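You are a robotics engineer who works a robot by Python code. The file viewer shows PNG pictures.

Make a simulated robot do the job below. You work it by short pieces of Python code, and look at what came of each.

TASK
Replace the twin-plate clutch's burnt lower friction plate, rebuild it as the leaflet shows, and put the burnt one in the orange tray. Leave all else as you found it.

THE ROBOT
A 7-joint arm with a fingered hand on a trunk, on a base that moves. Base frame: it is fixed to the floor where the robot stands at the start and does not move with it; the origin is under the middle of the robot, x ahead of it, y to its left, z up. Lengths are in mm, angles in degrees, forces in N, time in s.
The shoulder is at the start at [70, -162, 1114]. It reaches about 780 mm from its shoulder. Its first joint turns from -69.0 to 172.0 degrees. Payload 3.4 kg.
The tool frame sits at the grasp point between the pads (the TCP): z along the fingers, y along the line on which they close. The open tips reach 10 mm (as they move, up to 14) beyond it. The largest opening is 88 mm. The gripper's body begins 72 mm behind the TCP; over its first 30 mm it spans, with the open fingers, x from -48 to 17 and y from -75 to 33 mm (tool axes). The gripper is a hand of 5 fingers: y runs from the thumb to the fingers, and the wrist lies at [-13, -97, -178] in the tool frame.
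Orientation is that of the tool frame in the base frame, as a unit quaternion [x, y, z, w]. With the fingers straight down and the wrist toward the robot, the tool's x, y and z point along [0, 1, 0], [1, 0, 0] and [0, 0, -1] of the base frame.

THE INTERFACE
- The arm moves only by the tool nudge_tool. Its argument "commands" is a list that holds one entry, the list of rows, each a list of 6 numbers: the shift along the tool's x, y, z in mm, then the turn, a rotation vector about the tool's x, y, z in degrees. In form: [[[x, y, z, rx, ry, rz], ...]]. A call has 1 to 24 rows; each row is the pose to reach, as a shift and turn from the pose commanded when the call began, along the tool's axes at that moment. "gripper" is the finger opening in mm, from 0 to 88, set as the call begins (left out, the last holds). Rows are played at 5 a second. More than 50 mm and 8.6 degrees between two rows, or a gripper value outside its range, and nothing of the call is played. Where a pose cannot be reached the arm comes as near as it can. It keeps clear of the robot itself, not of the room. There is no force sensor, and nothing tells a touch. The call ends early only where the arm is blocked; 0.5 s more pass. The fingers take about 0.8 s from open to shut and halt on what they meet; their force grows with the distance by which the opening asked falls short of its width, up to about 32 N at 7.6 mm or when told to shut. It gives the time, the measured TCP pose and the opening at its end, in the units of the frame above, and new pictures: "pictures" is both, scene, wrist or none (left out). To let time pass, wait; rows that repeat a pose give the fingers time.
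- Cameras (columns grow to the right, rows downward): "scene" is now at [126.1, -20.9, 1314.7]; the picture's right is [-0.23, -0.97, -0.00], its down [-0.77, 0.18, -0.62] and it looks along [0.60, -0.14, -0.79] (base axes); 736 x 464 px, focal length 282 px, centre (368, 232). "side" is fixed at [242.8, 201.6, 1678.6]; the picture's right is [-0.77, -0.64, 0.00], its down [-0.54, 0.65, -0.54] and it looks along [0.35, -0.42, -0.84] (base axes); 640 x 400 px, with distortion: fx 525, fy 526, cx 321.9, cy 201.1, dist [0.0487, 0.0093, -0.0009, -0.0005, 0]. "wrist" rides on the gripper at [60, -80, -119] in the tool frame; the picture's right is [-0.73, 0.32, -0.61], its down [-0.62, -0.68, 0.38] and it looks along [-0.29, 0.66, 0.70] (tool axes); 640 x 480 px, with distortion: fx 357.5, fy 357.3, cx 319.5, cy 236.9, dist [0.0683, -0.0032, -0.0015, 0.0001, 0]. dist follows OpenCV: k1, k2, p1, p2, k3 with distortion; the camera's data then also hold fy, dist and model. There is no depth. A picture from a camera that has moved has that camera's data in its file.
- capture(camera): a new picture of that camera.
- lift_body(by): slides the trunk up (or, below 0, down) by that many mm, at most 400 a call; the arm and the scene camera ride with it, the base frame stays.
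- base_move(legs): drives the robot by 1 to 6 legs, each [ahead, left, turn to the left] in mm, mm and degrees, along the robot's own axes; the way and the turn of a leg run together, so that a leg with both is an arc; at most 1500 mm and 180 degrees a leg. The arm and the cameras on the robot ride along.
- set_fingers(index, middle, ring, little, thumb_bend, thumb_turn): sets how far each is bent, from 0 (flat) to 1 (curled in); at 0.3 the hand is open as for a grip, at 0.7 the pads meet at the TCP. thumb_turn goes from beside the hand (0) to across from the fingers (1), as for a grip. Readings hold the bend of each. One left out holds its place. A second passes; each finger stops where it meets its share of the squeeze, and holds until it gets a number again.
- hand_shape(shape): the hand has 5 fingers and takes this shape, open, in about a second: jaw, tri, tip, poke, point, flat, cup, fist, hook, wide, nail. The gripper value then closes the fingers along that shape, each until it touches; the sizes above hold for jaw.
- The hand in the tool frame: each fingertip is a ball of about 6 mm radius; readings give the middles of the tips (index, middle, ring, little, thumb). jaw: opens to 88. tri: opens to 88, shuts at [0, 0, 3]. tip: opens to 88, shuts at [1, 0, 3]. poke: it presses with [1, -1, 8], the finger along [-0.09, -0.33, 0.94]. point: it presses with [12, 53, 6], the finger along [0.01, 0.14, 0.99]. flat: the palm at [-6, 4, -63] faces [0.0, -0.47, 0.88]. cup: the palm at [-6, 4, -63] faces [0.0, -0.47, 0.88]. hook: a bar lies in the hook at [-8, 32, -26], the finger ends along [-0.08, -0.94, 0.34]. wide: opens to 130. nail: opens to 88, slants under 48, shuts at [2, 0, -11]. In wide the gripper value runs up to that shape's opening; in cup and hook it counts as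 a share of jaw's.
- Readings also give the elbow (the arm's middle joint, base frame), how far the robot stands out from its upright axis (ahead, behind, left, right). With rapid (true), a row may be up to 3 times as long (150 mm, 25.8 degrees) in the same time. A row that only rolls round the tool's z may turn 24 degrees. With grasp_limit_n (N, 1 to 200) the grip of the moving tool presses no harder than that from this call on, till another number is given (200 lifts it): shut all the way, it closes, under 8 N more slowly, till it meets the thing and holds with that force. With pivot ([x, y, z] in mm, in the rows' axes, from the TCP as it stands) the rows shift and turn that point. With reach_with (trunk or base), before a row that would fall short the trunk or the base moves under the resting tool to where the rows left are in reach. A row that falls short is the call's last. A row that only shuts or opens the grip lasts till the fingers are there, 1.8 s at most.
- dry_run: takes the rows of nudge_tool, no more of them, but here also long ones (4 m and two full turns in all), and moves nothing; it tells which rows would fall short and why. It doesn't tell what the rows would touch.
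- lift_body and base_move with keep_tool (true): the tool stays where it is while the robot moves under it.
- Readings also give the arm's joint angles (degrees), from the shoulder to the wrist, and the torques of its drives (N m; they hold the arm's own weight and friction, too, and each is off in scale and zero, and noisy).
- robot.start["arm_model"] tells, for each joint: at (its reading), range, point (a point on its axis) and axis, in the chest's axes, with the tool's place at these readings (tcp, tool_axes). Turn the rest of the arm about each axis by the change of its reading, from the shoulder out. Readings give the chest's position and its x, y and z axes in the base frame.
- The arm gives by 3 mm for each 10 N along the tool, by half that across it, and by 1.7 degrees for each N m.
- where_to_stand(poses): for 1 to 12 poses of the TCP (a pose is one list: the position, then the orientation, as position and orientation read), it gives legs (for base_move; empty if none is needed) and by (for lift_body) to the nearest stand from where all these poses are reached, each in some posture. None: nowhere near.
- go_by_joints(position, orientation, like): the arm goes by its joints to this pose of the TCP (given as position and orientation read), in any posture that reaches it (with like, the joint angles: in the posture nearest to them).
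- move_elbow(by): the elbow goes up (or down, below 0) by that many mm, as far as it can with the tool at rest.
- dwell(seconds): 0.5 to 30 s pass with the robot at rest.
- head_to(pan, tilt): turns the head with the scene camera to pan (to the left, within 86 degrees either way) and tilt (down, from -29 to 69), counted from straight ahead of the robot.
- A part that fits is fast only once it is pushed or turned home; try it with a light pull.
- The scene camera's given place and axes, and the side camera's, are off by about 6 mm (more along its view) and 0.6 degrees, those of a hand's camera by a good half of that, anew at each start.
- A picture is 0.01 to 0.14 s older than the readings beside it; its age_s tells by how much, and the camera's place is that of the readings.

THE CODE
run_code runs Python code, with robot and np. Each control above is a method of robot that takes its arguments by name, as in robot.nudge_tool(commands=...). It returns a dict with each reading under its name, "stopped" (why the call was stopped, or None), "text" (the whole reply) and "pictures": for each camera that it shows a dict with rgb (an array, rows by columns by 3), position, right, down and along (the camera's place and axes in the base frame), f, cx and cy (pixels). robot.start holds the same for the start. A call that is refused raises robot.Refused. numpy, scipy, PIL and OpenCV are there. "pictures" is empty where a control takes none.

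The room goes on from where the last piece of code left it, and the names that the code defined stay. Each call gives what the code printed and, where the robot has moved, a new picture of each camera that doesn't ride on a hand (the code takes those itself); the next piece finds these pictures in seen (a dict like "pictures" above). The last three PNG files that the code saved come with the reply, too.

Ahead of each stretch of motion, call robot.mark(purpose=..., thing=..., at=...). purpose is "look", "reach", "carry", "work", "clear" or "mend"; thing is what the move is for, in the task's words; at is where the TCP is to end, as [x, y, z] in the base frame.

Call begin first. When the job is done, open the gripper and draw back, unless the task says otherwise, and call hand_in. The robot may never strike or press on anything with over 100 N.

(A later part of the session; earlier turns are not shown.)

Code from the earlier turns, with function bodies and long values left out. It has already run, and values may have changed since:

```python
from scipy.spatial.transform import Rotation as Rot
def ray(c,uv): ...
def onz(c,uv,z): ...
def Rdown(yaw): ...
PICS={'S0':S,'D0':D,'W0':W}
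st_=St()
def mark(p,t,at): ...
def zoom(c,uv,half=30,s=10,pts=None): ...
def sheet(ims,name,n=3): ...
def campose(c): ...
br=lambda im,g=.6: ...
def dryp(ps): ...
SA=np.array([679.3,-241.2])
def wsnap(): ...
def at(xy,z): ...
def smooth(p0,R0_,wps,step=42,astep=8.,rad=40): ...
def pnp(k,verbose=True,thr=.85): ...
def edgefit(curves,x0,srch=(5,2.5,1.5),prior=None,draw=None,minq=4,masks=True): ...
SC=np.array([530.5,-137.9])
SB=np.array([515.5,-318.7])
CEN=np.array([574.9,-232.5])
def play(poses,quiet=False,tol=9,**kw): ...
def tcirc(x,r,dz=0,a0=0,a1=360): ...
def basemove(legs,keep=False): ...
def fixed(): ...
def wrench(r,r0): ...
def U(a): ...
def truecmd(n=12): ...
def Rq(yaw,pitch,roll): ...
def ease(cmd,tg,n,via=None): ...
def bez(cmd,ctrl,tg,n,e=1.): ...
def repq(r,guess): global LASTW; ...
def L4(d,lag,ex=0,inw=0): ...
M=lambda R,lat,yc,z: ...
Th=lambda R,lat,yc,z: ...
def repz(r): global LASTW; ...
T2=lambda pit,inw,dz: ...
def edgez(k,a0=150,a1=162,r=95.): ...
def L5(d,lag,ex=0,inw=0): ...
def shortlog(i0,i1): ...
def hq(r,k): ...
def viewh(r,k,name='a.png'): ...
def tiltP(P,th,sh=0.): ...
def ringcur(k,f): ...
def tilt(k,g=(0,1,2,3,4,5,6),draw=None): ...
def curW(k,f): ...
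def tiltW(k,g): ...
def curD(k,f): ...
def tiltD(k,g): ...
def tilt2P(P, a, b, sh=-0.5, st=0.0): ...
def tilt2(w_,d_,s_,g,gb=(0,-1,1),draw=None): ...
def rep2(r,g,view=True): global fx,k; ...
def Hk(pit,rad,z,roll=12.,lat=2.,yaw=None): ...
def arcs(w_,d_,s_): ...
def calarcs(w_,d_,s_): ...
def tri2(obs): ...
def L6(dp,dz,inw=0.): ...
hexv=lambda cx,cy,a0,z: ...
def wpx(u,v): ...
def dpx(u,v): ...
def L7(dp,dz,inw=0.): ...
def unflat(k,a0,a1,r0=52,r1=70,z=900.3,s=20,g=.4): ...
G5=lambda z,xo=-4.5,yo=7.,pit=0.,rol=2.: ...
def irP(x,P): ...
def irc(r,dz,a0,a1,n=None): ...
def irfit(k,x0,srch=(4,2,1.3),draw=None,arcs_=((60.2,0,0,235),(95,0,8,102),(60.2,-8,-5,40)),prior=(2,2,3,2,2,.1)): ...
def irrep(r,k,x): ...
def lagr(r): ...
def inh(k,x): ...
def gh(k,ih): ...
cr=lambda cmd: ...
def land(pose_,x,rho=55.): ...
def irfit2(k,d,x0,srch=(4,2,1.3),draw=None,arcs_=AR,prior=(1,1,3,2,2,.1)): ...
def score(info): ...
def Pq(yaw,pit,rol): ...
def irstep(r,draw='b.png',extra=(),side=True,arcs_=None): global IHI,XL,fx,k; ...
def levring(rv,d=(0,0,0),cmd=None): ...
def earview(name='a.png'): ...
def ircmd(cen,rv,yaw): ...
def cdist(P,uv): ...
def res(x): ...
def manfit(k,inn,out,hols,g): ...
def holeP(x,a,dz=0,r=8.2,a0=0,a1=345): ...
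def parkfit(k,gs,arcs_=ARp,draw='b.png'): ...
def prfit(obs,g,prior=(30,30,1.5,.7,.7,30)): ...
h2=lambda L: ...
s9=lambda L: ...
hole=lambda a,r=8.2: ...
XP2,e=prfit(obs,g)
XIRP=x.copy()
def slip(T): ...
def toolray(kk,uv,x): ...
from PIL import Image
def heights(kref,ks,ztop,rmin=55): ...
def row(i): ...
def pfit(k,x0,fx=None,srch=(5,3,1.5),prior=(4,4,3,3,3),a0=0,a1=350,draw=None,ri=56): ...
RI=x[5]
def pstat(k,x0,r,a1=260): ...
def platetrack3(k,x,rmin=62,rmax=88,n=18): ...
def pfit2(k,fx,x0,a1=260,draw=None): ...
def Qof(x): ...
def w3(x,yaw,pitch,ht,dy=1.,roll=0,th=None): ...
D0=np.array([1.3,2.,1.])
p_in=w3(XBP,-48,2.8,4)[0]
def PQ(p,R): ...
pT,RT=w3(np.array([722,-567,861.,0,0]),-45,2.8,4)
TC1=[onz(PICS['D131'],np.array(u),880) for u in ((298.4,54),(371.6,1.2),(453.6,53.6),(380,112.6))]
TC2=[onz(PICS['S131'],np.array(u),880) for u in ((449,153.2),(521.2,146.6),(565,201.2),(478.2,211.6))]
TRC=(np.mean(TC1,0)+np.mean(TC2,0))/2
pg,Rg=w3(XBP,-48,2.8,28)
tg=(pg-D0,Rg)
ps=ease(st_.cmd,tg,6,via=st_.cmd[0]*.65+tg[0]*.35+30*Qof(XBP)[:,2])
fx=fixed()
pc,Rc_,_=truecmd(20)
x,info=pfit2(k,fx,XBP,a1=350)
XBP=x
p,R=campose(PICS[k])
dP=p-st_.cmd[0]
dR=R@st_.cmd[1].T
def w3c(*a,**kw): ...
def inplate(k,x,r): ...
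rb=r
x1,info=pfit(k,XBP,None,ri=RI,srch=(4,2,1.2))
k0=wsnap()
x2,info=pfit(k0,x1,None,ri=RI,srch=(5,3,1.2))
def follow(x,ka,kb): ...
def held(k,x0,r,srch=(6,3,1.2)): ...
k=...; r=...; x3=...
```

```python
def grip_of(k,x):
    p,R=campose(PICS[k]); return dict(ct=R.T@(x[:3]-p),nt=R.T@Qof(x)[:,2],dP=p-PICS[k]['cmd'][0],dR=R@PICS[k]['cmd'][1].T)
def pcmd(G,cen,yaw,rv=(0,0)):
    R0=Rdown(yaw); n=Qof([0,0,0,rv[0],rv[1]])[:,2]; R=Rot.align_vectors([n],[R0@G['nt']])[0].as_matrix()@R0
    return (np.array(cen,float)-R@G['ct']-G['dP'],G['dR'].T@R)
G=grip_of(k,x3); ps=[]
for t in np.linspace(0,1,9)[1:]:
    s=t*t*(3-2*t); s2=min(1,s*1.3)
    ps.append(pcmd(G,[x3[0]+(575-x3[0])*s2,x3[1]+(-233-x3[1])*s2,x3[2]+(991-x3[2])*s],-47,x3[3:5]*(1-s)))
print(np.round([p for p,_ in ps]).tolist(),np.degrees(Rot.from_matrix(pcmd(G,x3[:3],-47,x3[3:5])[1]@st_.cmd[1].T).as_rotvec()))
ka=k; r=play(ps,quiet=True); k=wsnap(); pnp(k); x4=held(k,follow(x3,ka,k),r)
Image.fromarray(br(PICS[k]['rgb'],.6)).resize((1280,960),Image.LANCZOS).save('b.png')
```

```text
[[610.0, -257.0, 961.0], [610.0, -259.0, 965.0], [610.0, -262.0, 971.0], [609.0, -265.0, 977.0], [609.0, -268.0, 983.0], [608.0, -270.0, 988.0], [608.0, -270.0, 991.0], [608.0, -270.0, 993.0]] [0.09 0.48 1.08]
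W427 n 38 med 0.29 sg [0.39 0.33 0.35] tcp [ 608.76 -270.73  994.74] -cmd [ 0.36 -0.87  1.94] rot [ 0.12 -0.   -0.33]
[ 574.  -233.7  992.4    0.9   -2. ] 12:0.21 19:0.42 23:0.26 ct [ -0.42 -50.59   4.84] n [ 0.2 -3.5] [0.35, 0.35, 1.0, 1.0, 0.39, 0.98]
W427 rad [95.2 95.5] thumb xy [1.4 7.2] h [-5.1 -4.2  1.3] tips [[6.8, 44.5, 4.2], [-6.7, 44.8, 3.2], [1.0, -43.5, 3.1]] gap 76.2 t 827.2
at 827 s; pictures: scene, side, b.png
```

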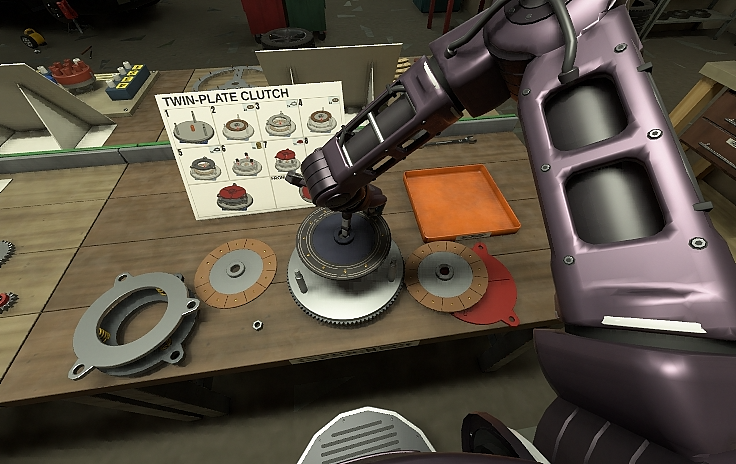

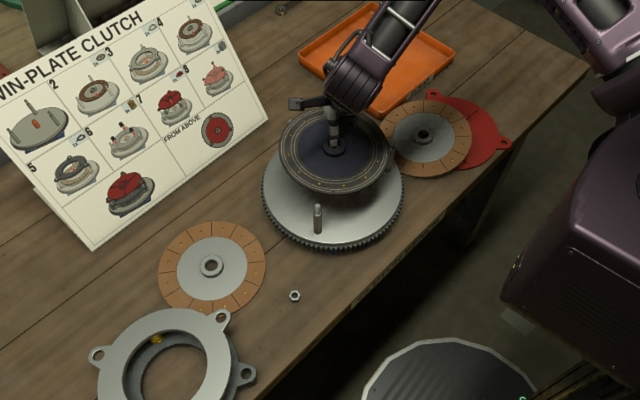

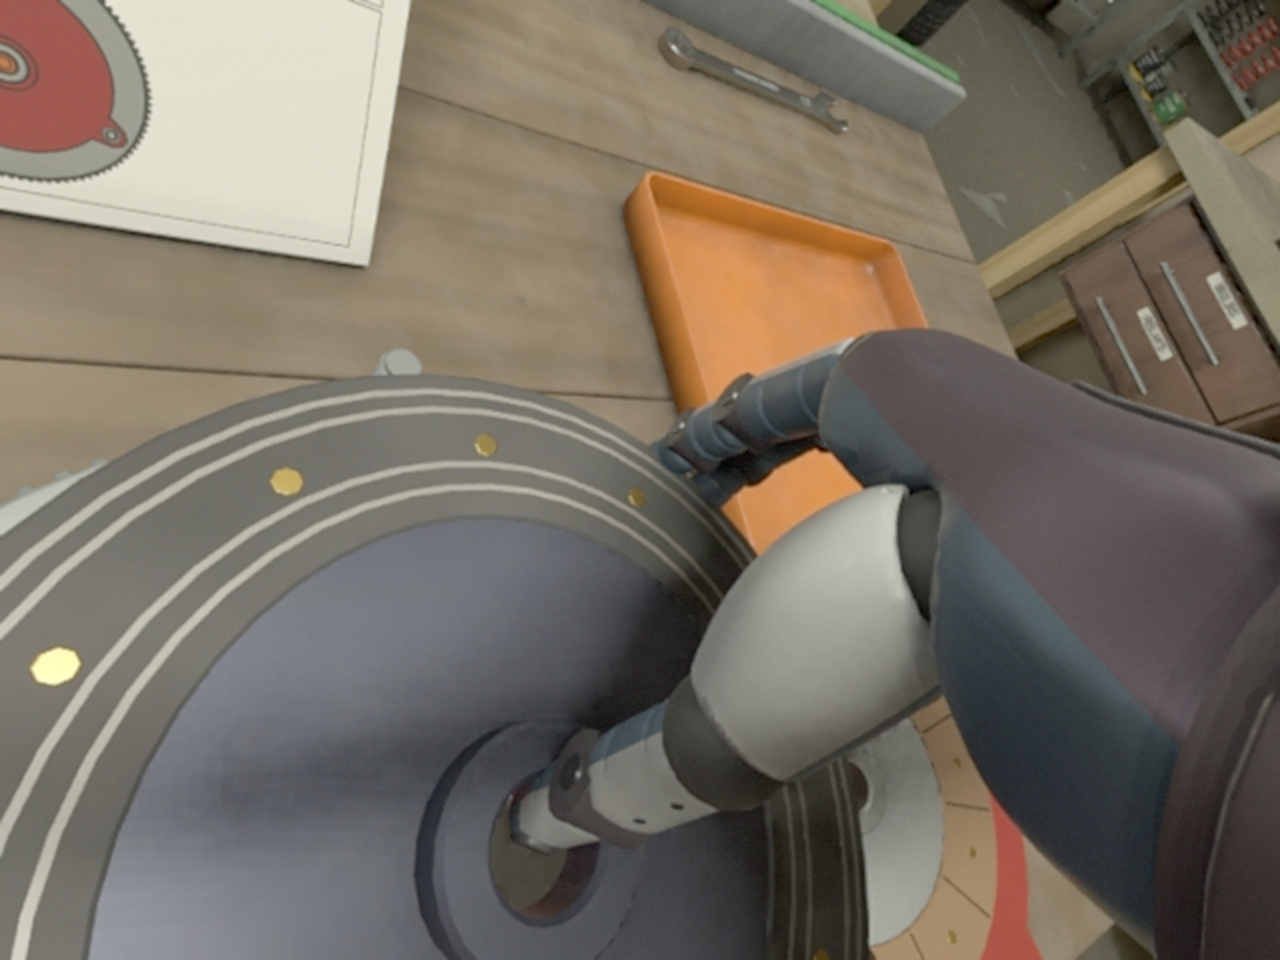

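```python
G=grip_of(k,x4); TRP=np.array([718.,-562.5])
tgT=pcmd(G,at(TRP,874),-47); o_=tgT[0]-at(TRP,874)
mark('carry','burnt friction plate',pcmd(G,at(TRP,860),-47)[0])
ps=bez(st_.cmd,[np.array([640,-385,1000.])+o_,at(TRP,985)+o_,at(TRP,935)+o_],tgT,24,e=.75)
C=np.array([p for p,_ in ps])-o_; print(np.round(C).tolist())
print('studs',[round(float(min([c_[2]-4-975.5 for c_ in C if np.linalg.norm(c_[:2]-s_[:2])<102]+[99])),1) for s_ in (SA,SB,SC)],'rim',min([c_[2]-4-880 for c_ in C if np.linalg.norm(c_[:2]-TRP)>14]))
print(dryp(ps+[pcmd(G,at(TRP,856),-47)]).split('fingertips')[0])
```

```text
[[576.0, -239.0, 993.0], [580.0, -248.0, 994.0], [585.0, -258.0, 994.0], [590.0, -271.0, 994.0], [597.0, -286.0, 994.0], [604.0, -303.0, 994.0], [612.0, -322.0, 994.0], [621.0, -341.0, 994.0], [630.0, -362.0, 993.0], [639.0, -383.0, 991.0], [649.0, -405.0, 989.0], [658.0, -427.0, 986.0], [668.0, -448.0, 983.0], [677.0, -470.0, 978.0], [686.0, -490.0, 972.0], [695.0, -510.0, 965.0], [703.0, -527.0, 955.0], [709.0, -542.0, 944.0], [714.0, -553.0, 930.0], [716.0, -559.0, 915.0], [718.0, -562.0, 901.0], [718.0, -562.0, 889.0], [718.0, -562.0, 880.0], [718.0, -562.0, 874.0]]
studs [14.0, 13.7, 99.0] rim 59.67932422814113
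Traceback (most recent call last):
  File "code476", line 7, in <module>
    print(dryp(ps+[pcmd(G,at(TRP,856),-47)]).split('fingertips')[0])
          ~~~~^^^^^^^^^^^^^^^^^^^^^^^^^^^^^^
  File "code32", line 5, in dryp
    def dryp(ps): return robot.dry_run(commands=[rows_for(*st_.cmd,ps)])['text']
                         ~~~~~~~~~~~~~^^^^^^^^^^^^^^^^^^^^^^^^^^^^^^^^^^
Refused: the rows must be a list of 1 to 24 entries
at 827 s; pictures: none, as the robot has not moved
```

```python
t=dryp(ps[1:]+[pcmd(G,at(TRP,856),-47)]).split('fingertips')[0]; print(t)
if 'every row' in t:
    ka=k; r=play(ps,quiet=True); rb=r; k=wsnap(); pnp(k); x5=held(k,follow(x4,ka,k),r)
    Image.fromarray(br(PICS[k]['rgb'],.7)).resize((1280,960),Image.LANCZOS).save('b.png')
```

```text
every row is in reach

W428 pnp: only 0
[ 719.1 -562.2  870.8   -2.6   -0.8] 7:0.49 22:0.36 16:0.43 ct [  0.32 -50.22   4.78] n [ 1.8 -5.8] [0.35, 0.35, 1.0, 1.0, 0.39, 0.98]
W428 rad [94.7 94.9] thumb xy [0.6 6.9] h [-8.6 -8.3  1. ] tips [[6.6, 44.7, 3.9], [-6.7, 44.8, 3.2], [1.0, -43.5, 3.1]] gap 76.3 t 832.5
at 833 s; pictures: scene, side, b.png
```

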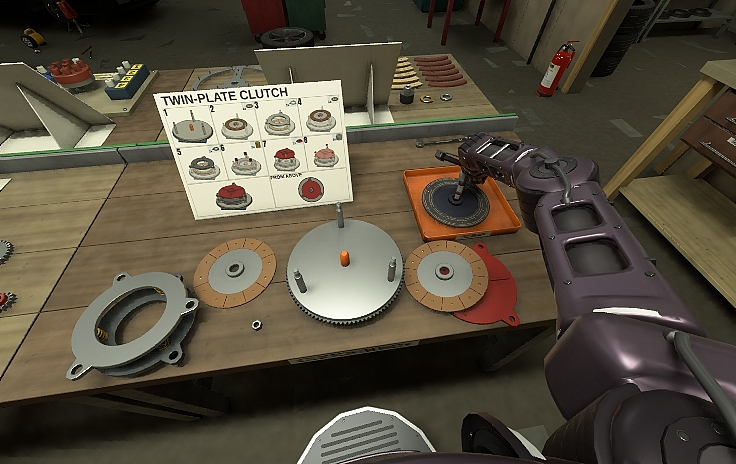

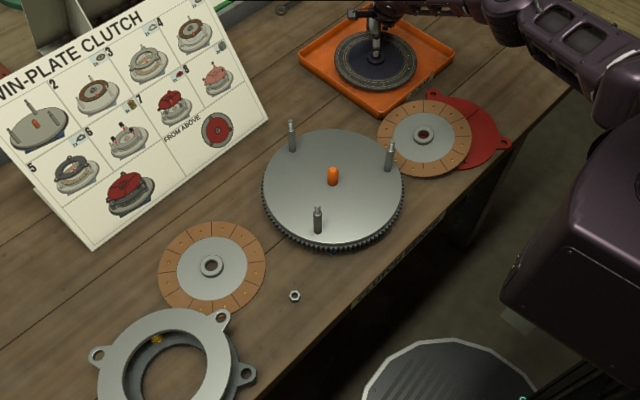

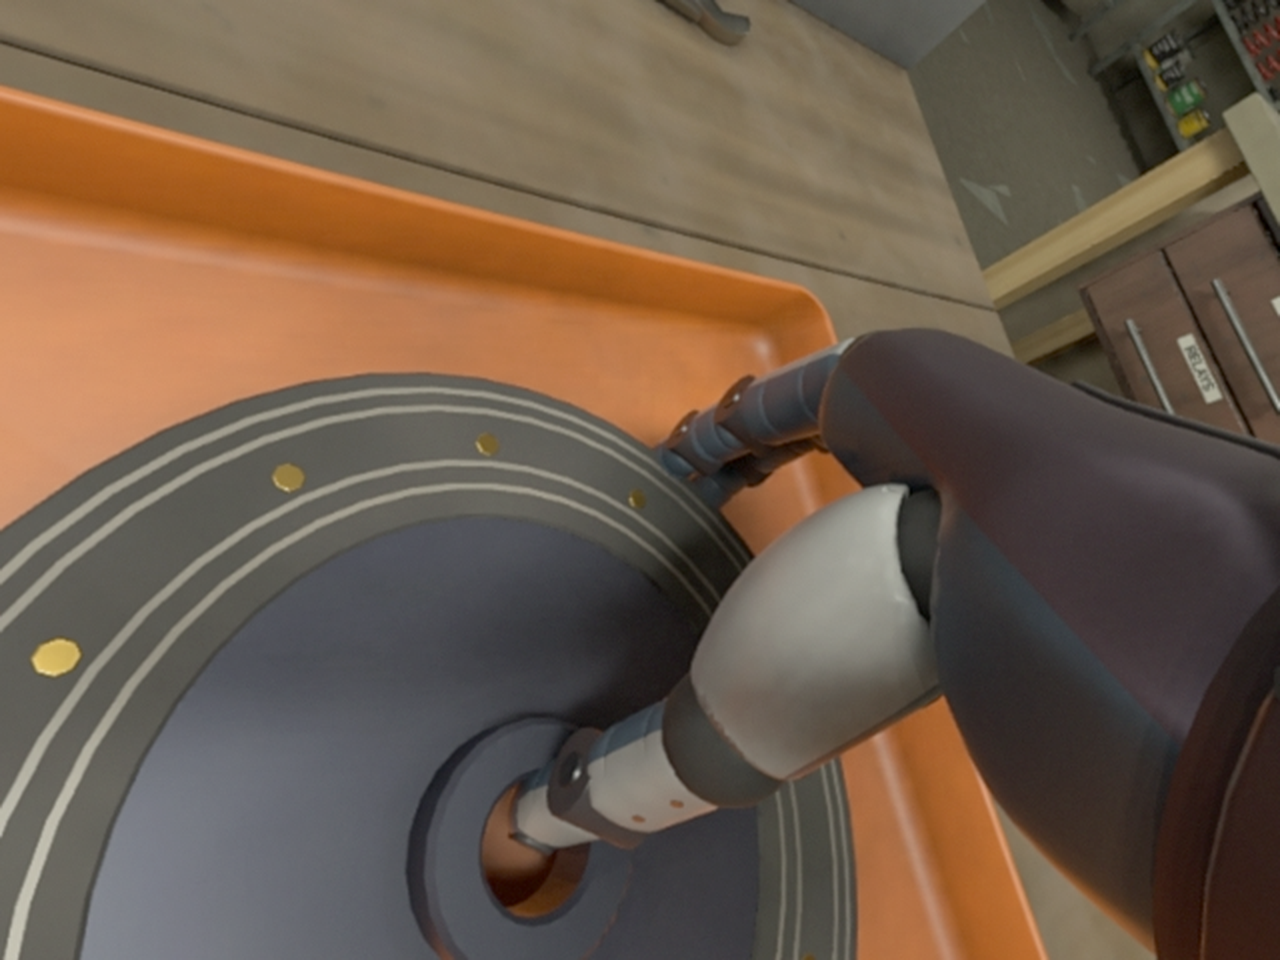

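```python
pz=pcmd(G,at(TRP,860.5),-47,(-1.0*np.cos(np.radians(43)),-1.0*np.sin(np.radians(43)))); print(np.degrees(Qof([0,0,0,-.73,-.68])[:2,2]),U(-47))
r=play(ease(st_.cmd,pz,4),quiet=True); print(lagr(r),np.round(wrench(r,rb)[0][:3],1),np.array(r['fingertips'])[[0,1,4]].tolist(),r['position'])
k1=wsnap()
p0,R0=st_.cmd; mark('clear','burnt friction plate',p0+[0,0,70])
r=play([st_.cmd]*2+[(p0+[0,0,d_],R0) for d_ in (4,12,28)],gripper=86,quiet=True); k=wsnap(); print(np.array(r['fingertips'])[[0,1,4]].tolist(),r['finger_gap'])
Image.fromarray(np.hstack([br(PICS[kk]['rgb'],.7) for kk in (k1,k)])).save('b.png')
```

```text
[-0.68  0.73] [ 0.68 -0.73  0.  ]
(array([ 1.8, -0.7, -4. ]), array([-0.22,  0.1 , -0.37])) [  1.5   0.2 -10.4] [[6.8, 43.8, 4.4], [-6.7, 44.8, 3.2], [-0.4, -43.5, 2.4]] [752.4, -600.4, 865.2]
[[7.2, 48.4, 3.3], [-7.0, 48.7, 3.8], [0.0, -49.0, 1.7]] 85.8
at 837 s; pictures: scene, side, b.png
```

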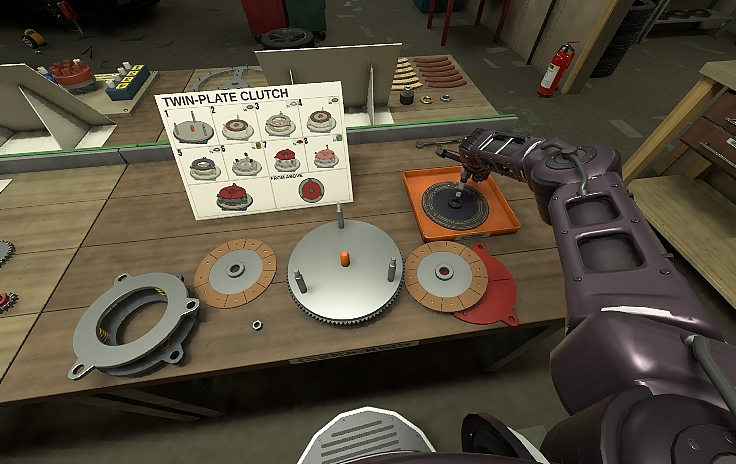

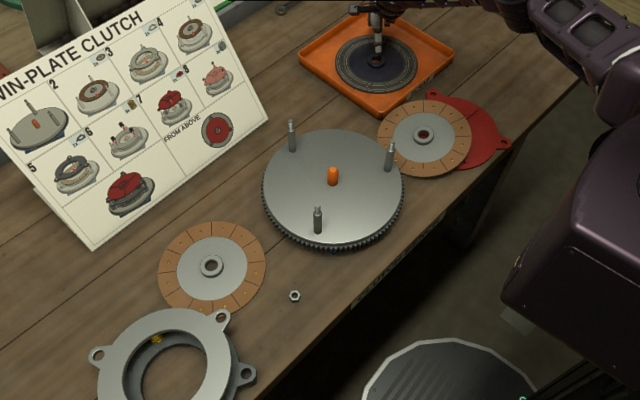

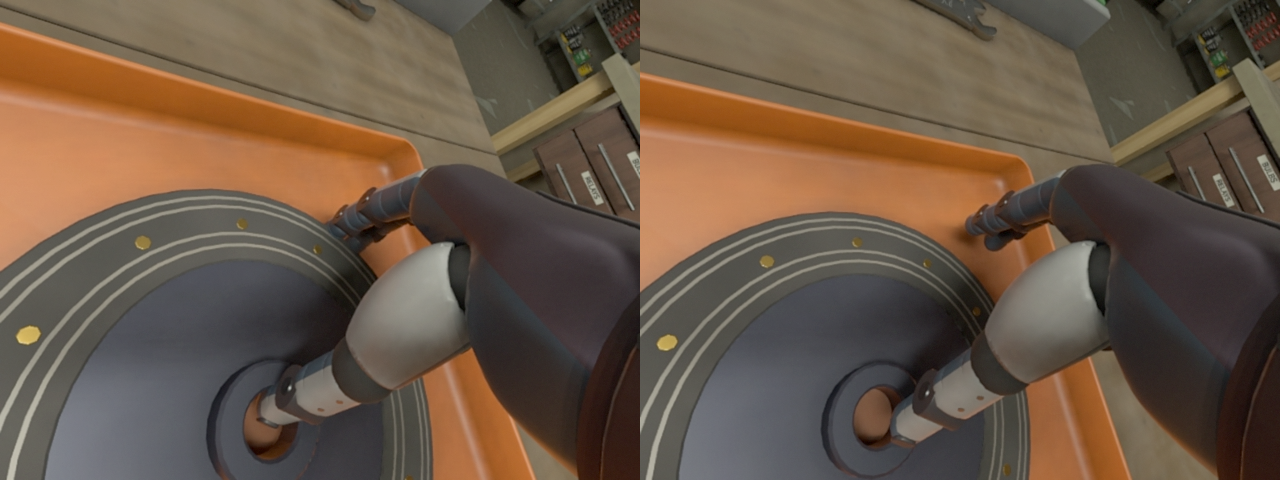

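```python
fx=fixed(); pnp(fx[1],False)
cur=[(kk,lambda x:tcirc(np.r_[x[:2],854,0,0],92,0,-150,60)) for kk in fx]+[(kk,lambda x:tcirc(np.r_[x[:2],854,0,0],RI,0,0,355)) for kk in fx]
xn,info=edgefit(cur,[638.5,15.7],srch=(3,1.5),prior=[5,5],minq=2); print(xn,info)
XN=np.r_[xn,854,0,0]; YN=32
pg,Rg=w3(XN,YN,1.,24,dy=0); mark('reach','new friction plate',w3(XN,YN,1.,3,dy=0)[0])
p0,R0=st_.cmd; D0=np.array([.8,.3,1.])
wps=[(p0+[-6,12,45],R0),(np.array([712,-420,1002.]),Rq(-28,2,0)),(np.array([690,-130,1004.]),Rq(12,1,0)),(at(pg-D0,935),Rg),(pg-D0,Rg,18)]
ps=smooth(*st_.cmd,wps,46,rad=60); print(len(ps),np.round([p for p,_ in ps]).tolist())
t=dryp(ps[:24]).split('fingertips')[0]; print(t,dryp([ps[-1],w3(XN,YN,1.,-3,dy=0),(at(pg,1000),Rg),w3(np.r_[CEN[:2],995,0,0],50,1,3),w3(np.r_[CEN[:2],930,0,0],50,1,3)]).split('fingertips')[0])
if 'every row' in t:
    r=play(ps,gripper=88,quiet=True); rb=r; k=wsnap(); pnp(k)
    x,info=pfit(k,XN,None,ri=RI,srch=(5,3,1.2),prior=(4,4,.4,.1,.1)); print(x,info); inplate(k,x,r)
    Image.fromarray(br(PICS[k]['rgb'],.8)).resize((1280,960),Image.LANCZOS).save('b.png')
```

```text
[637.81  16.15] 42:0.26 42:0.28 71:0.27 71:0.24
20 [[746.0, -582.0, 928.0], [738.0, -545.0, 951.0], [730.0, -505.0, 967.0], [721.0, -465.0, 983.0], [714.0, -424.0, 995.0], [709.0, -382.0, 1002.0], [706.0, -339.0, 1003.0], [703.0, -295.0, 1003.0], [699.0, -251.0, 1003.0], [696.0, -207.0, 1003.0], [693.0, -164.0, 1003.0], [690.0, -122.0, 996.0], [687.0, -80.0, 984.0], [685.0, -39.0, 968.0], [682.0, 2.0, 951.0], [680.0, 42.0, 935.0], [680.0, 42.0, 921.0], [680.0, 42.0, 906.0], [680.0, 42.0, 892.0], [680.0, 42.0, 877.0]]
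every row is in reach
 every row is in reach

W431 n 8 med 0.57 sg [0.33 0.25 0.25] tcp [681.14  40.28 880.05] -cmd [ 1.55 -2.19  2.63] rot [ 0.08  0.09 -0.54]
[638.63  16.11 853.38  -0.08   0.02] 16:0.15 27:0.13 36:0.45
W431 rad [97.7 98.4] thumb xy [-1.7 -1.1] h [23.6 22.9 26.9] tips [[6.9, 48.8, 2.3], [-6.8, 49.3, 3.0], [-0.1, -49.9, 0.7]] gap 83.8 t 841.6
at 842 s; pictures: scene, side, b.png
```

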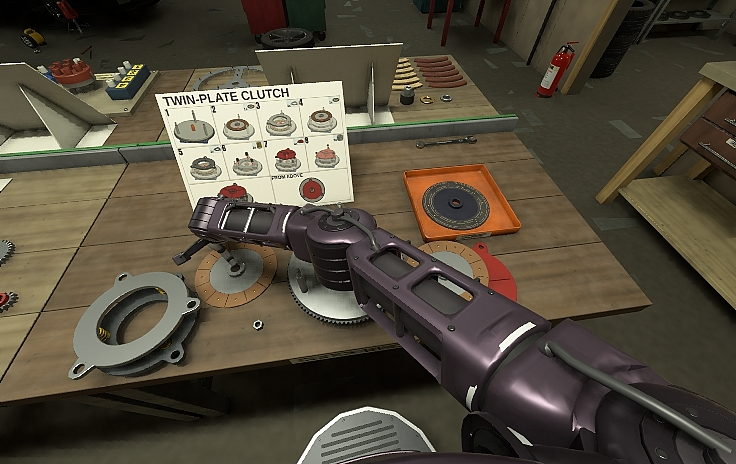

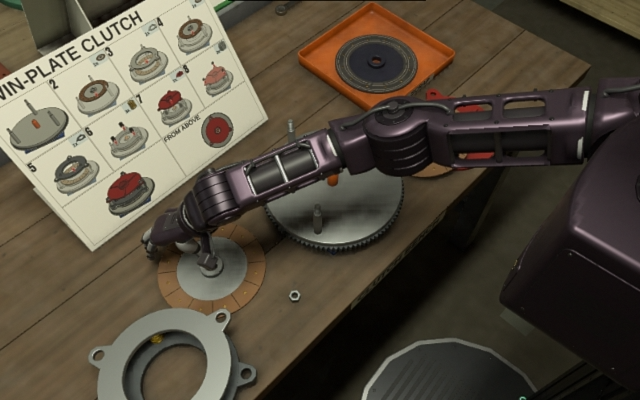

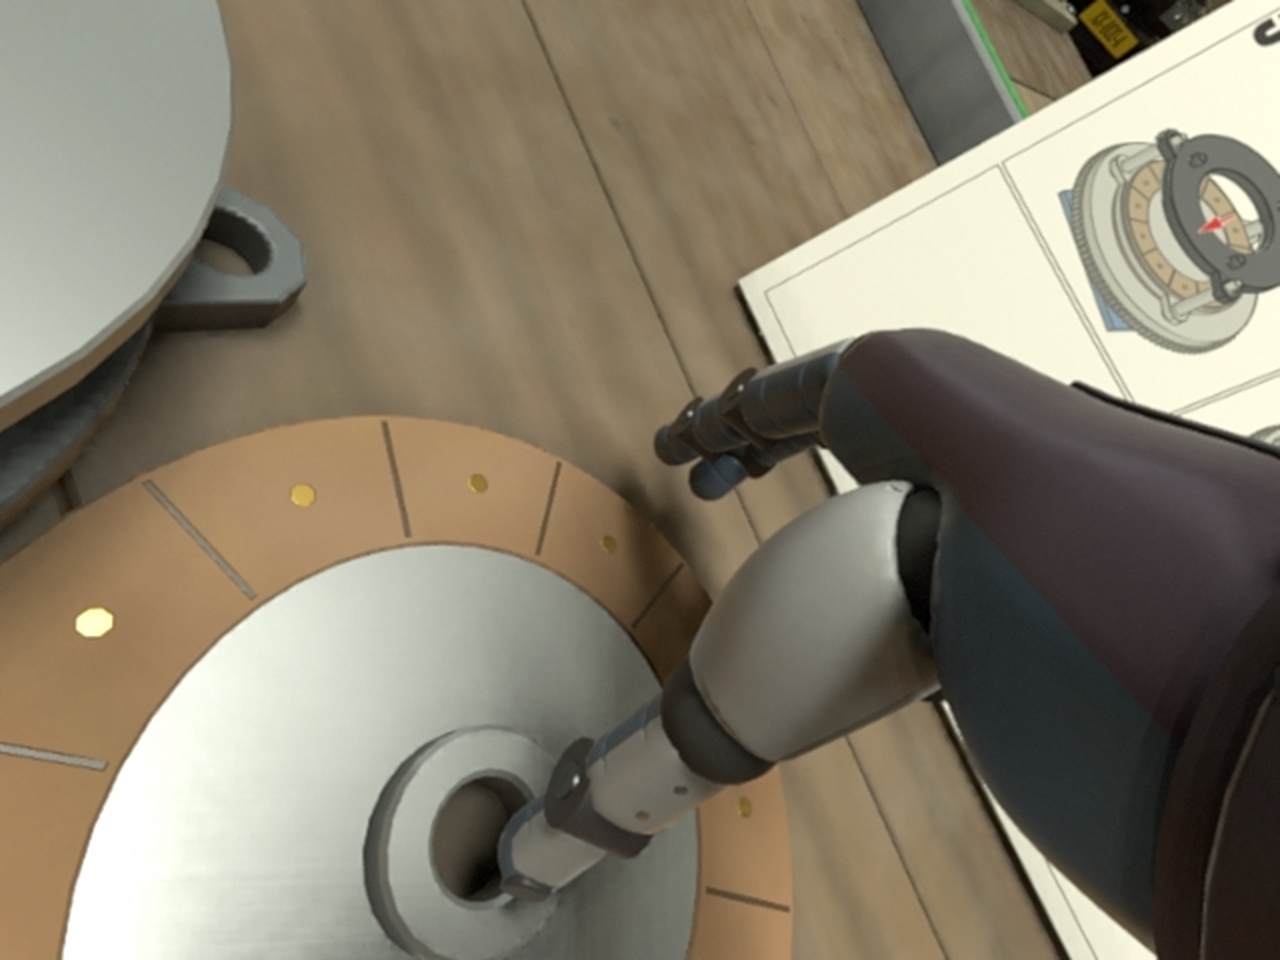

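```python
XN=np.r_[x[:2],853.6,0,0]
p,R=campose(PICS[k]); dP=p-st_.cmd[0]; dR=R@st_.cmd[1].T; TH=np.array([0,-50.1,1.])
r=play([w3c(XN,YN,.7,h,dy=1.4) for h in (22,15,9,5,1.5,-1.5)],quiet=True); k=wsnap(); pnp(k)
x1,info=pfit(k,XN,None,ri=RI,srch=(4,2,1.2),prior=(4,4,.4,.1,.1)); print(x1,info); inplate(k,x1,r); print(np.round(wrench(r,rb)[0][:3],1),lagr(r))
Image.fromarray(br(PICS[k]['rgb'],.8)).resize((1280,960),Image.LANCZOS).save('b.png')
```

```text
!! time: 842.8
position: [682.5, 44.9, 860.6]
orientation: [0.485, 0.875, -0.005, -0.001]
finger_gap: 83.8
shape: tri
bend: [0.31, 0.3, 0.95, 0.96, 0.24, 0.97]
fingertips: [[6.9, 48.8, 2.3], [-6.8, 49.3, 3.0], [-21.3, -5.9, -46.6], [-30.9, -6.5, -51.6], [-0.1, -49.9, 0.7]]
joint angles: [66.6, -22.5, -92.6, 28.4, 54.1, -41.6, 32.5]
joint torques: [10.11, -4.1, -1.1, 0.92, -0.12, 0.3, 0.05]
elbow: [438.5, -198.6, 1117.3]
out of reach, approached as far as the arm can: row 5 (row 5: the arm would meet the robot's body; short by 6.0 mm and 0.0 degrees)
joints allow a turn about the tool's z of: [0.0, -10.0]
trunk travel left (down, up): [-714.0, 226.0]
robot x, y, heading: [116.5, -183.6, 0.0]
stands out: [628.0, 261.0, 269.0, 261.0]
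chest position: [117.2, -184.6, 1228.6]
chest axes: [[1.0, 0.0004, -0.0008], [-0.0004, 1.0, 0.0002], [0.0008, -0.0002, 1.0]]
head pan, tilt: [-13.2, 52.0]
Traceback (most recent call last):
  File "code480", line 3, in <module>
    r=play([w3c(XN,YN,.7,h,dy=1.4) for h in (22,15,9,5,1.5,-1.5)],quiet=True); k=wsnap(); pnp(k)
  File "code58", line 9, in play
    if r['stopped'] or np.linalg.norm(e)>tol: print('!!',r['text']); raise RuntimeError('stopped/short')
                                                                     ^^^^^^^^^^^^^^^^^^^^^^^^^^^^^^^^^^^
RuntimeError: stopped/short
at 843 s; pictures: scene, side
```

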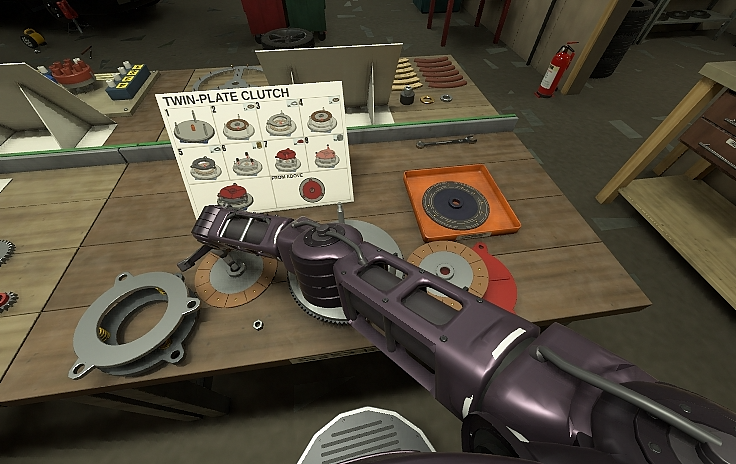

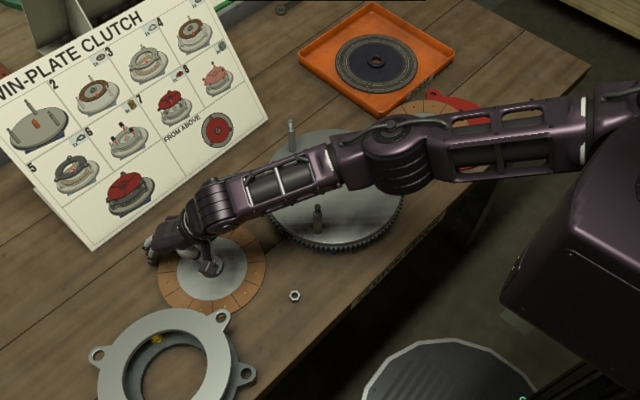

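```python
r=basemove([[0,115,0]],keep=True)
pc,Rc_,sd=truecmd(20); st_.cmd=(pc,Rc_); rb=r
k=wsnap(); pnp(k); x1,info=pfit(k,XN,None,ri=RI,srch=(4,2,1.2),prior=(4,4,.4,.1,.1)); print(x1,info); inplate(k,x1,r)
Image.fromarray(br(PICS[k]['rgb'],.8)).resize((1280,960),Image.LANCZOS).save('b.png')
```

```text
t=845.7 p [682.4  44.6 860.4] yaw 32.0 z-ax [-0.38 -0.45] gap 84.8 q [68.8, 5.4, -95.3, 66.7, 46.7, -46.8, 45.8]  
   base [115.7 -66.5   0.1] err [ 1.64 -1.   10.54]
W432 n 8 med 0.75 sg [0.31 0.23 0.25] tcp [683.13  43.38 859.79] -cmd [ 0.34 -1.43 -0.37] rot [0.21 0.59 0.11]
[639.03  15.58 852.96  -0.04  -0.08] 17:0.39 25:0.21 20:0.31
W432 rad [101.2 101.6] thumb xy [0.1 2.2] h [3.9 3.2 6.7] tips [[6.9, 48.8, 2.3], [-6.8, 49.3, 3.0], [-0.1, -49.9, 0.7]] gap 84.8 t 845.7
at 846 s; pictures: scene, side, b.png
```

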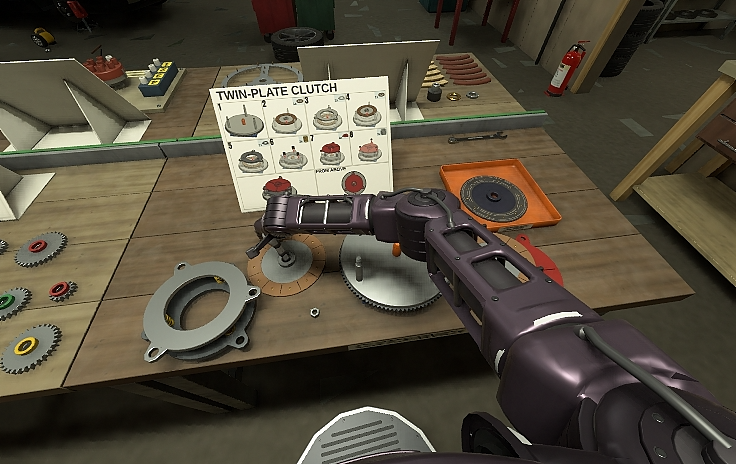

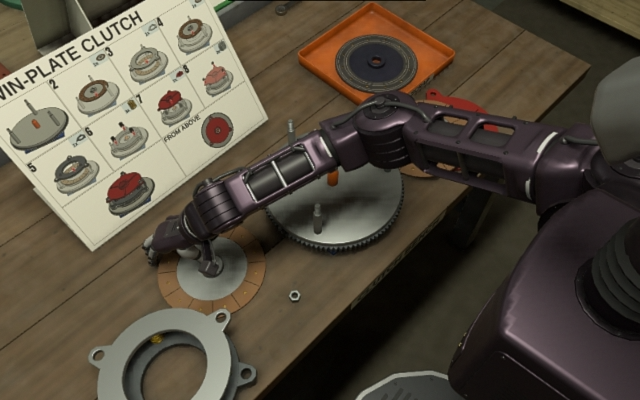

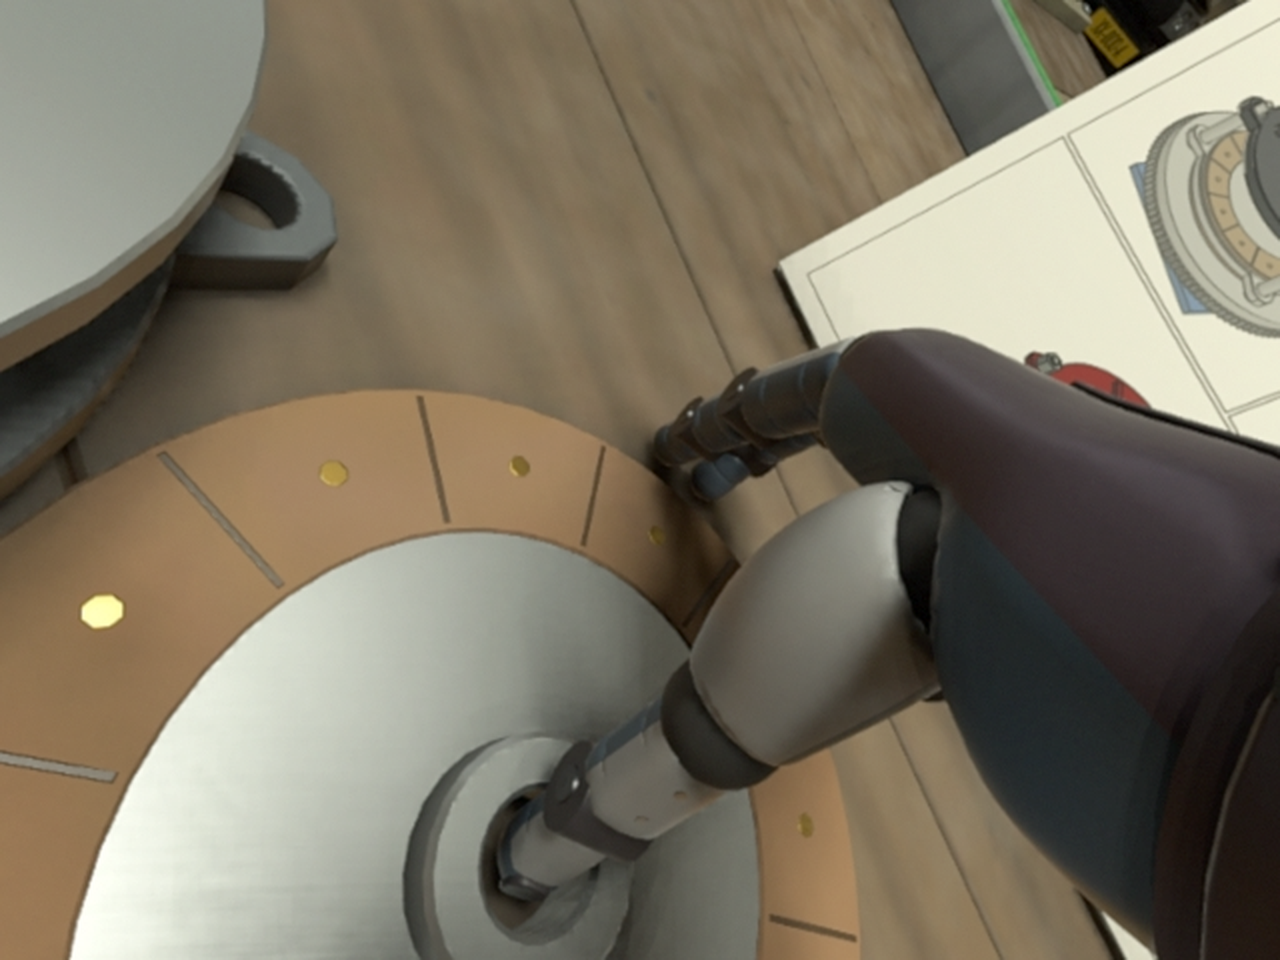

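```python
p0,R0=st_.cmd; R1=R0@Rot.from_euler('x',-.6,degrees=True).as_matrix()
r=play([(p0-[0,0,d_],R1) for d_ in (3.5,6.5,8.5)],quiet=True); k=wsnap()
x1b,info=pfit(k,x1,None,ri=RI,srch=(4,2,1.2),prior=(4,4,2,.3,.3)); print(x1b,info); inplate(k,x1b,r); print(np.round(wrench(r,rb)[0][:3],1),lagr(r)[0],r['position'])
r=play([st_.cmd]*6,gripper=0,grasp_limit_n=15,quiet=True); k0=wsnap()
x2,info=pfit(k0,x1b,None,ri=RI,srch=(6,3,1.2),prior=(6,6,2,.3,.3)); print(x2,info); x2=held(k0,x2,r,(2,1.2)); print(np.round(wrench(r,rb)[0][:3],1),r['position'])
sheet([br(zoom(PICS[kk],(335,240),45,7),.6) for kk in (k,k0)]+[br(zoom(PICS[kk],(275,425),45,7),.7) for kk in (k,k0)],'a.png',2)
```

```text
[638.12  15.91 855.5    0.68   0.18] 19:0.29 2:0.83 21:0.23
W433 rad [101.  103.2] thumb xy [0.8 2. ] h [1.3 1.1 1.7] tips [[6.9, 48.8, 2.3], [-7.4, 51.1, 2.8], [-0.1, -49.9, 0.7]] gap 85.1 t 846.7
[-4.6 -1.6 -6.3] [ 2.5  0.  -6.9] [681.7, 42.6, 858.6]
[640.66  18.01 853.02  -0.01  -0.76] 21:0.23 26:0.23 8:0.20
[640.7  18.  852.9  -0.   -0.9] 21:0.26 27:0.16 10:0.38 ct [ -0.68 -49.     5.57] n [0.5 0.3] [0.37, 0.35, 0.98, 0.99, 0.36, 0.98]
W434 rad [91.3 92.9] thumb xy [-0.2  6.3] h [3.4 3.2 2.7] tips [[6.6, 42.0, 2.7], [-7.5, 43.7, 2.8], [-0.9, -42.7, 2.9]] gap 74.5 t 848.5
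[-4.  -1.9 -7.2] [681.6, 44.7, 860.1]
at 848 s; pictures: scene, side, a.png
```

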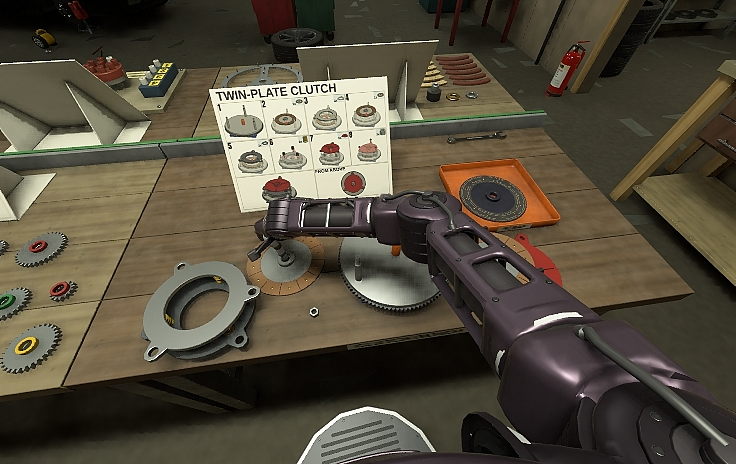

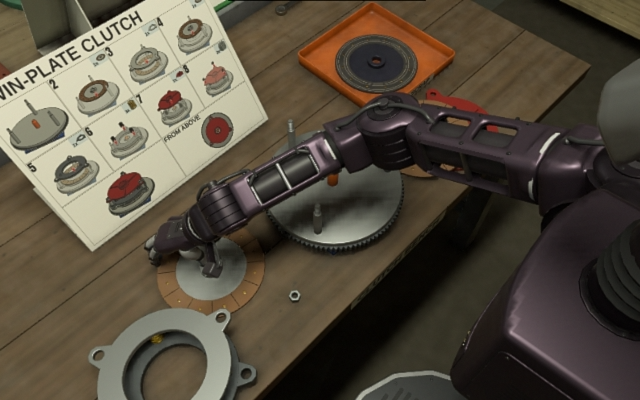

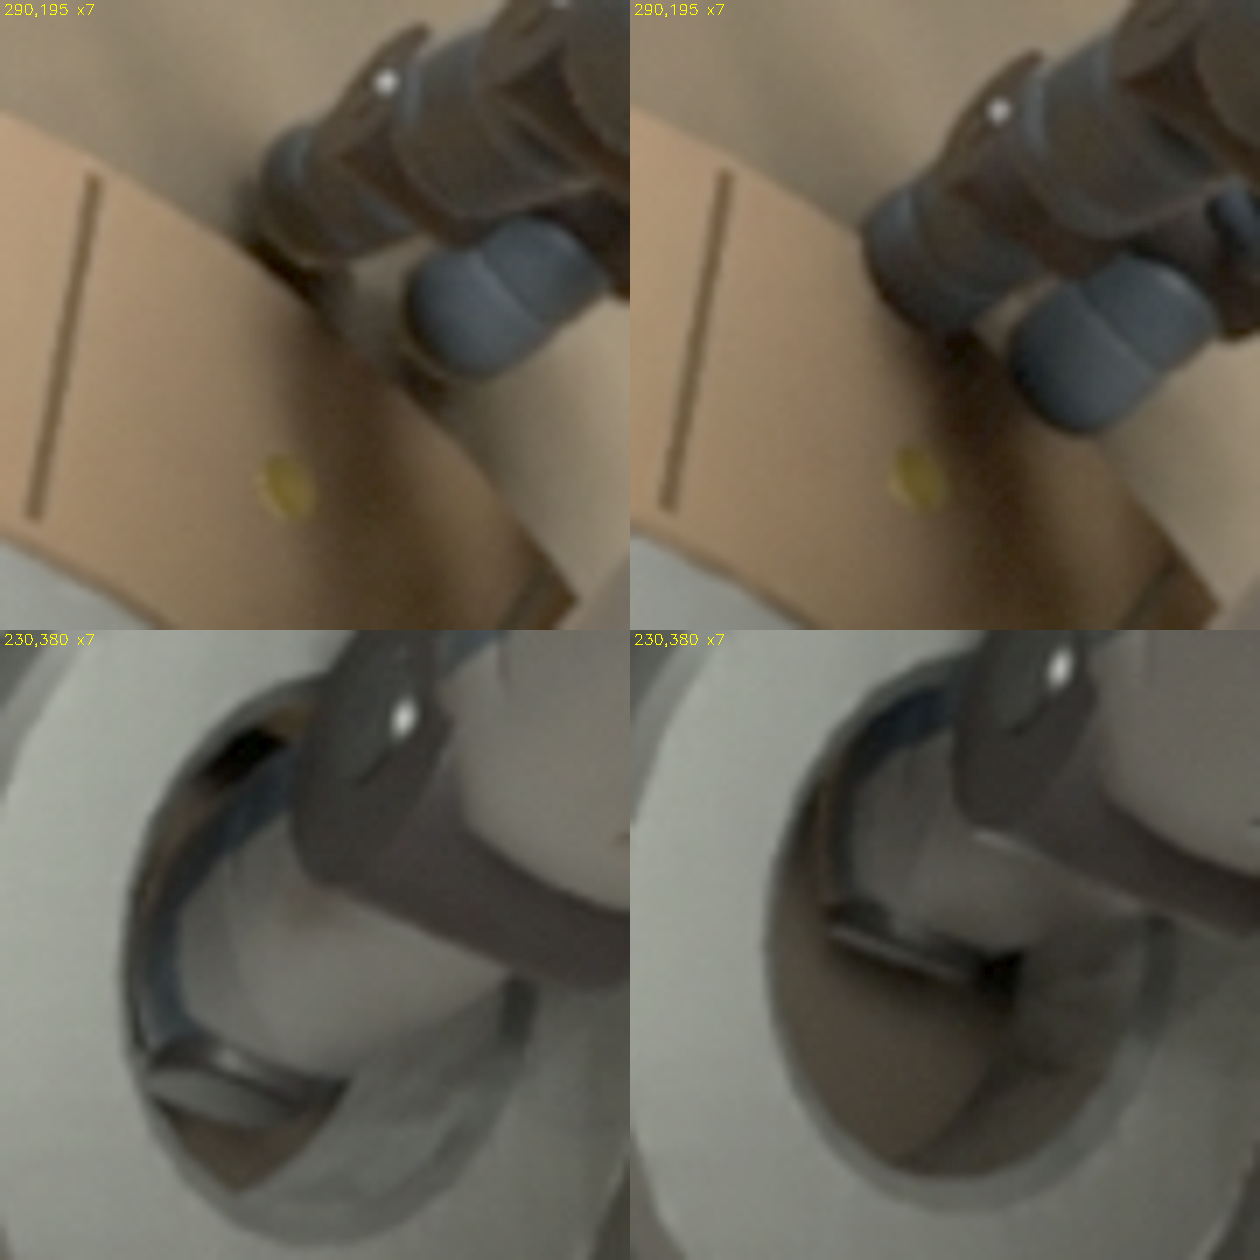

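```python
p0,R1=st_.cmd; R2=R1@Rot.from_euler('x',2.2,degrees=True).as_matrix(); yv=U(YN)
mark('mend','new friction plate',p0+[0,0,7])
r=play([(p0+[0,0,6]+1.*yv,R1),(p0+[0,0,9]+2.5*yv,R1),(p0+[0,0,8]+3*yv,R2),(p0+[0,0,3]+3*yv,R2),(p0+[0,0,-3]+3*yv,R2),(p0+[0,0,-8]+3*yv,R2)],gripper=88,quiet=True,tol=25); k=wsnap()
x1=held(k,np.r_[x2[:2],853.6,0,0],r,(5,3,1.2)); print(np.round(wrench(r,rb)[0][:3],1),r['position'],lagr(r))
sheet([br(zoom(PICS[kk],(335,240),45,7),.6) for kk in ('W433',k)],'a.png',2)
```

```text
[640.3  17.4 852.9  -0.   -0.6] 17:0.19 26:0.23 18:0.28 ct [ -1.37 -53.89   3.93] n [-0.3  0.4] [0.3, 0.31, 0.95, 0.96, 0.36, 0.98]
W435 rad [103.2 104. ] thumb xy [1.5 2.6] h [2.5 2.5 2.3] tips [[6.8, 49.0, 2.0], [-8.7, 49.9, 2.1], [0.1, -51.3, 1.6]] gap 80.1 t 850.2
[ -0.7   2.4 -19.2] [684.4, 46.1, 857.1] (array([  0.7,   0.7, -13.4]), array([-1.29,  1.96, -0.05]))
at 851 s; pictures: scene, side, a.png
```

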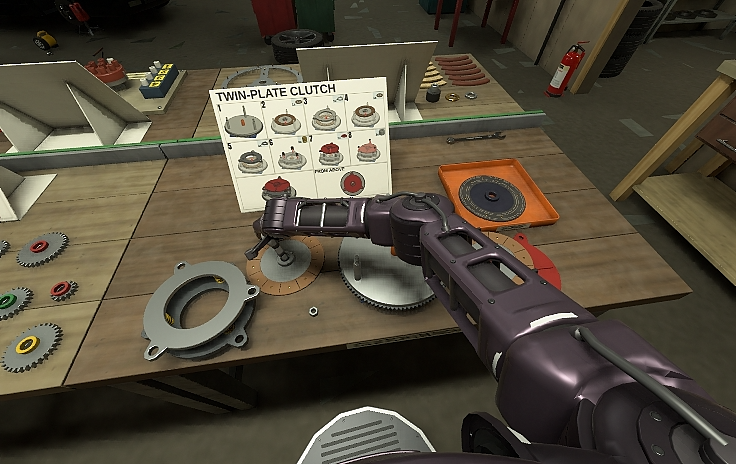

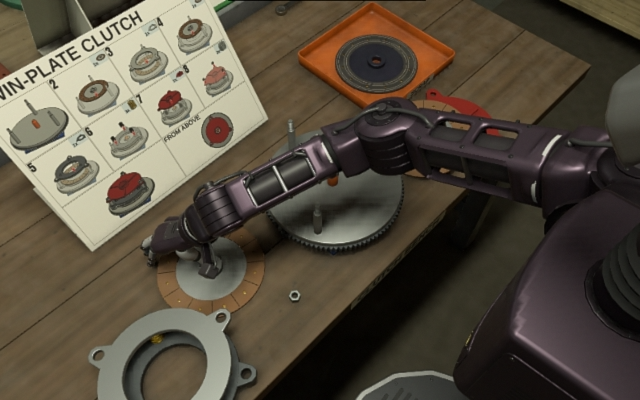

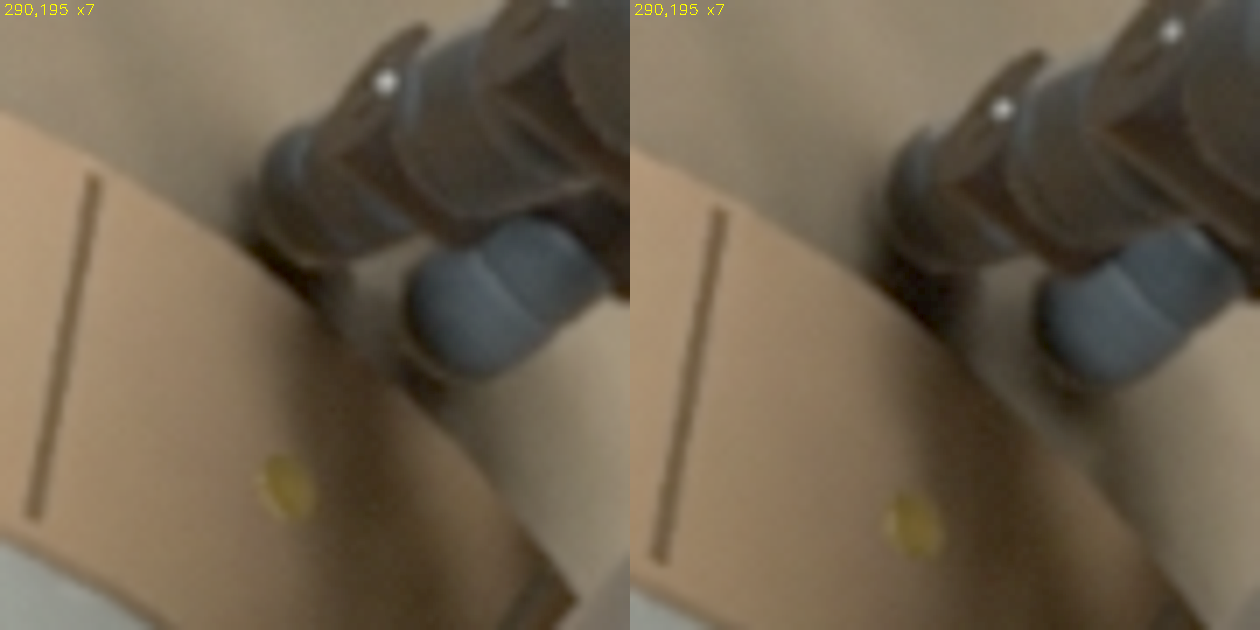

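```python
fx=fixed(); pnp(fx[1],False)
def tri_(obs):
    A=np.zeros((3,3)); b=np.zeros(3)
    for kk,uv in obs:
        c=PICS[kk]; v=ray(c,np.array([uv],float))[0]; v/=np.linalg.norm(v); M=np.eye(3)-np.outer(v,v); A+=M; b+=M@c['position']
    return np.linalg.solve(A,b)
for nm,(u1,u2) in dict(top_near=((302,262),(335,243)),bot_near=((263,326),(291,289)),top_corner=((272,305),(303,264))).items():
    print(nm,np.round(tri_([('W431',np.array(u1)/2),('W432',np.array(u2)/2)]),1),np.round(onz(PICS['W432'],np.array(u2)/2,862),1),np.round(onz(PICS['W432'],np.array(u2)/2,850),1))
print(XP2,XIRP)
Image.fromarray(np.hstack([br(zoom(PICS['W431'],(100,150),100,4),.7),br(zoom(PICS['W432'],(100,130),100,4),.7)])).save('c.png')
Image.fromarray(np.hstack([br(zoom(PICS[fx[0]],(245,290),70,5),.7),br(zoom(PICS[fx[1]],(185,310),70,5),.7)])).save('d.png')
```

```text
top_near [678.9 167.  815.7] [652. 134. 862.] [659.1 142.  850. ]
bot_near [645.6 132.2 849.8] [639.9 124.7 862. ] [645.8 131.7 850. ]
top_corner [645.3 131.9 859.2] [644.1 129.7 862. ] [650.4 137.2 850. ]
[542.67 178.51 867.16   1.05   5.59 -13.9 ] [548.19 182.03 903.53   0.78   3.17  31.21]
at 851 s; pictures: c.png, d.png
```

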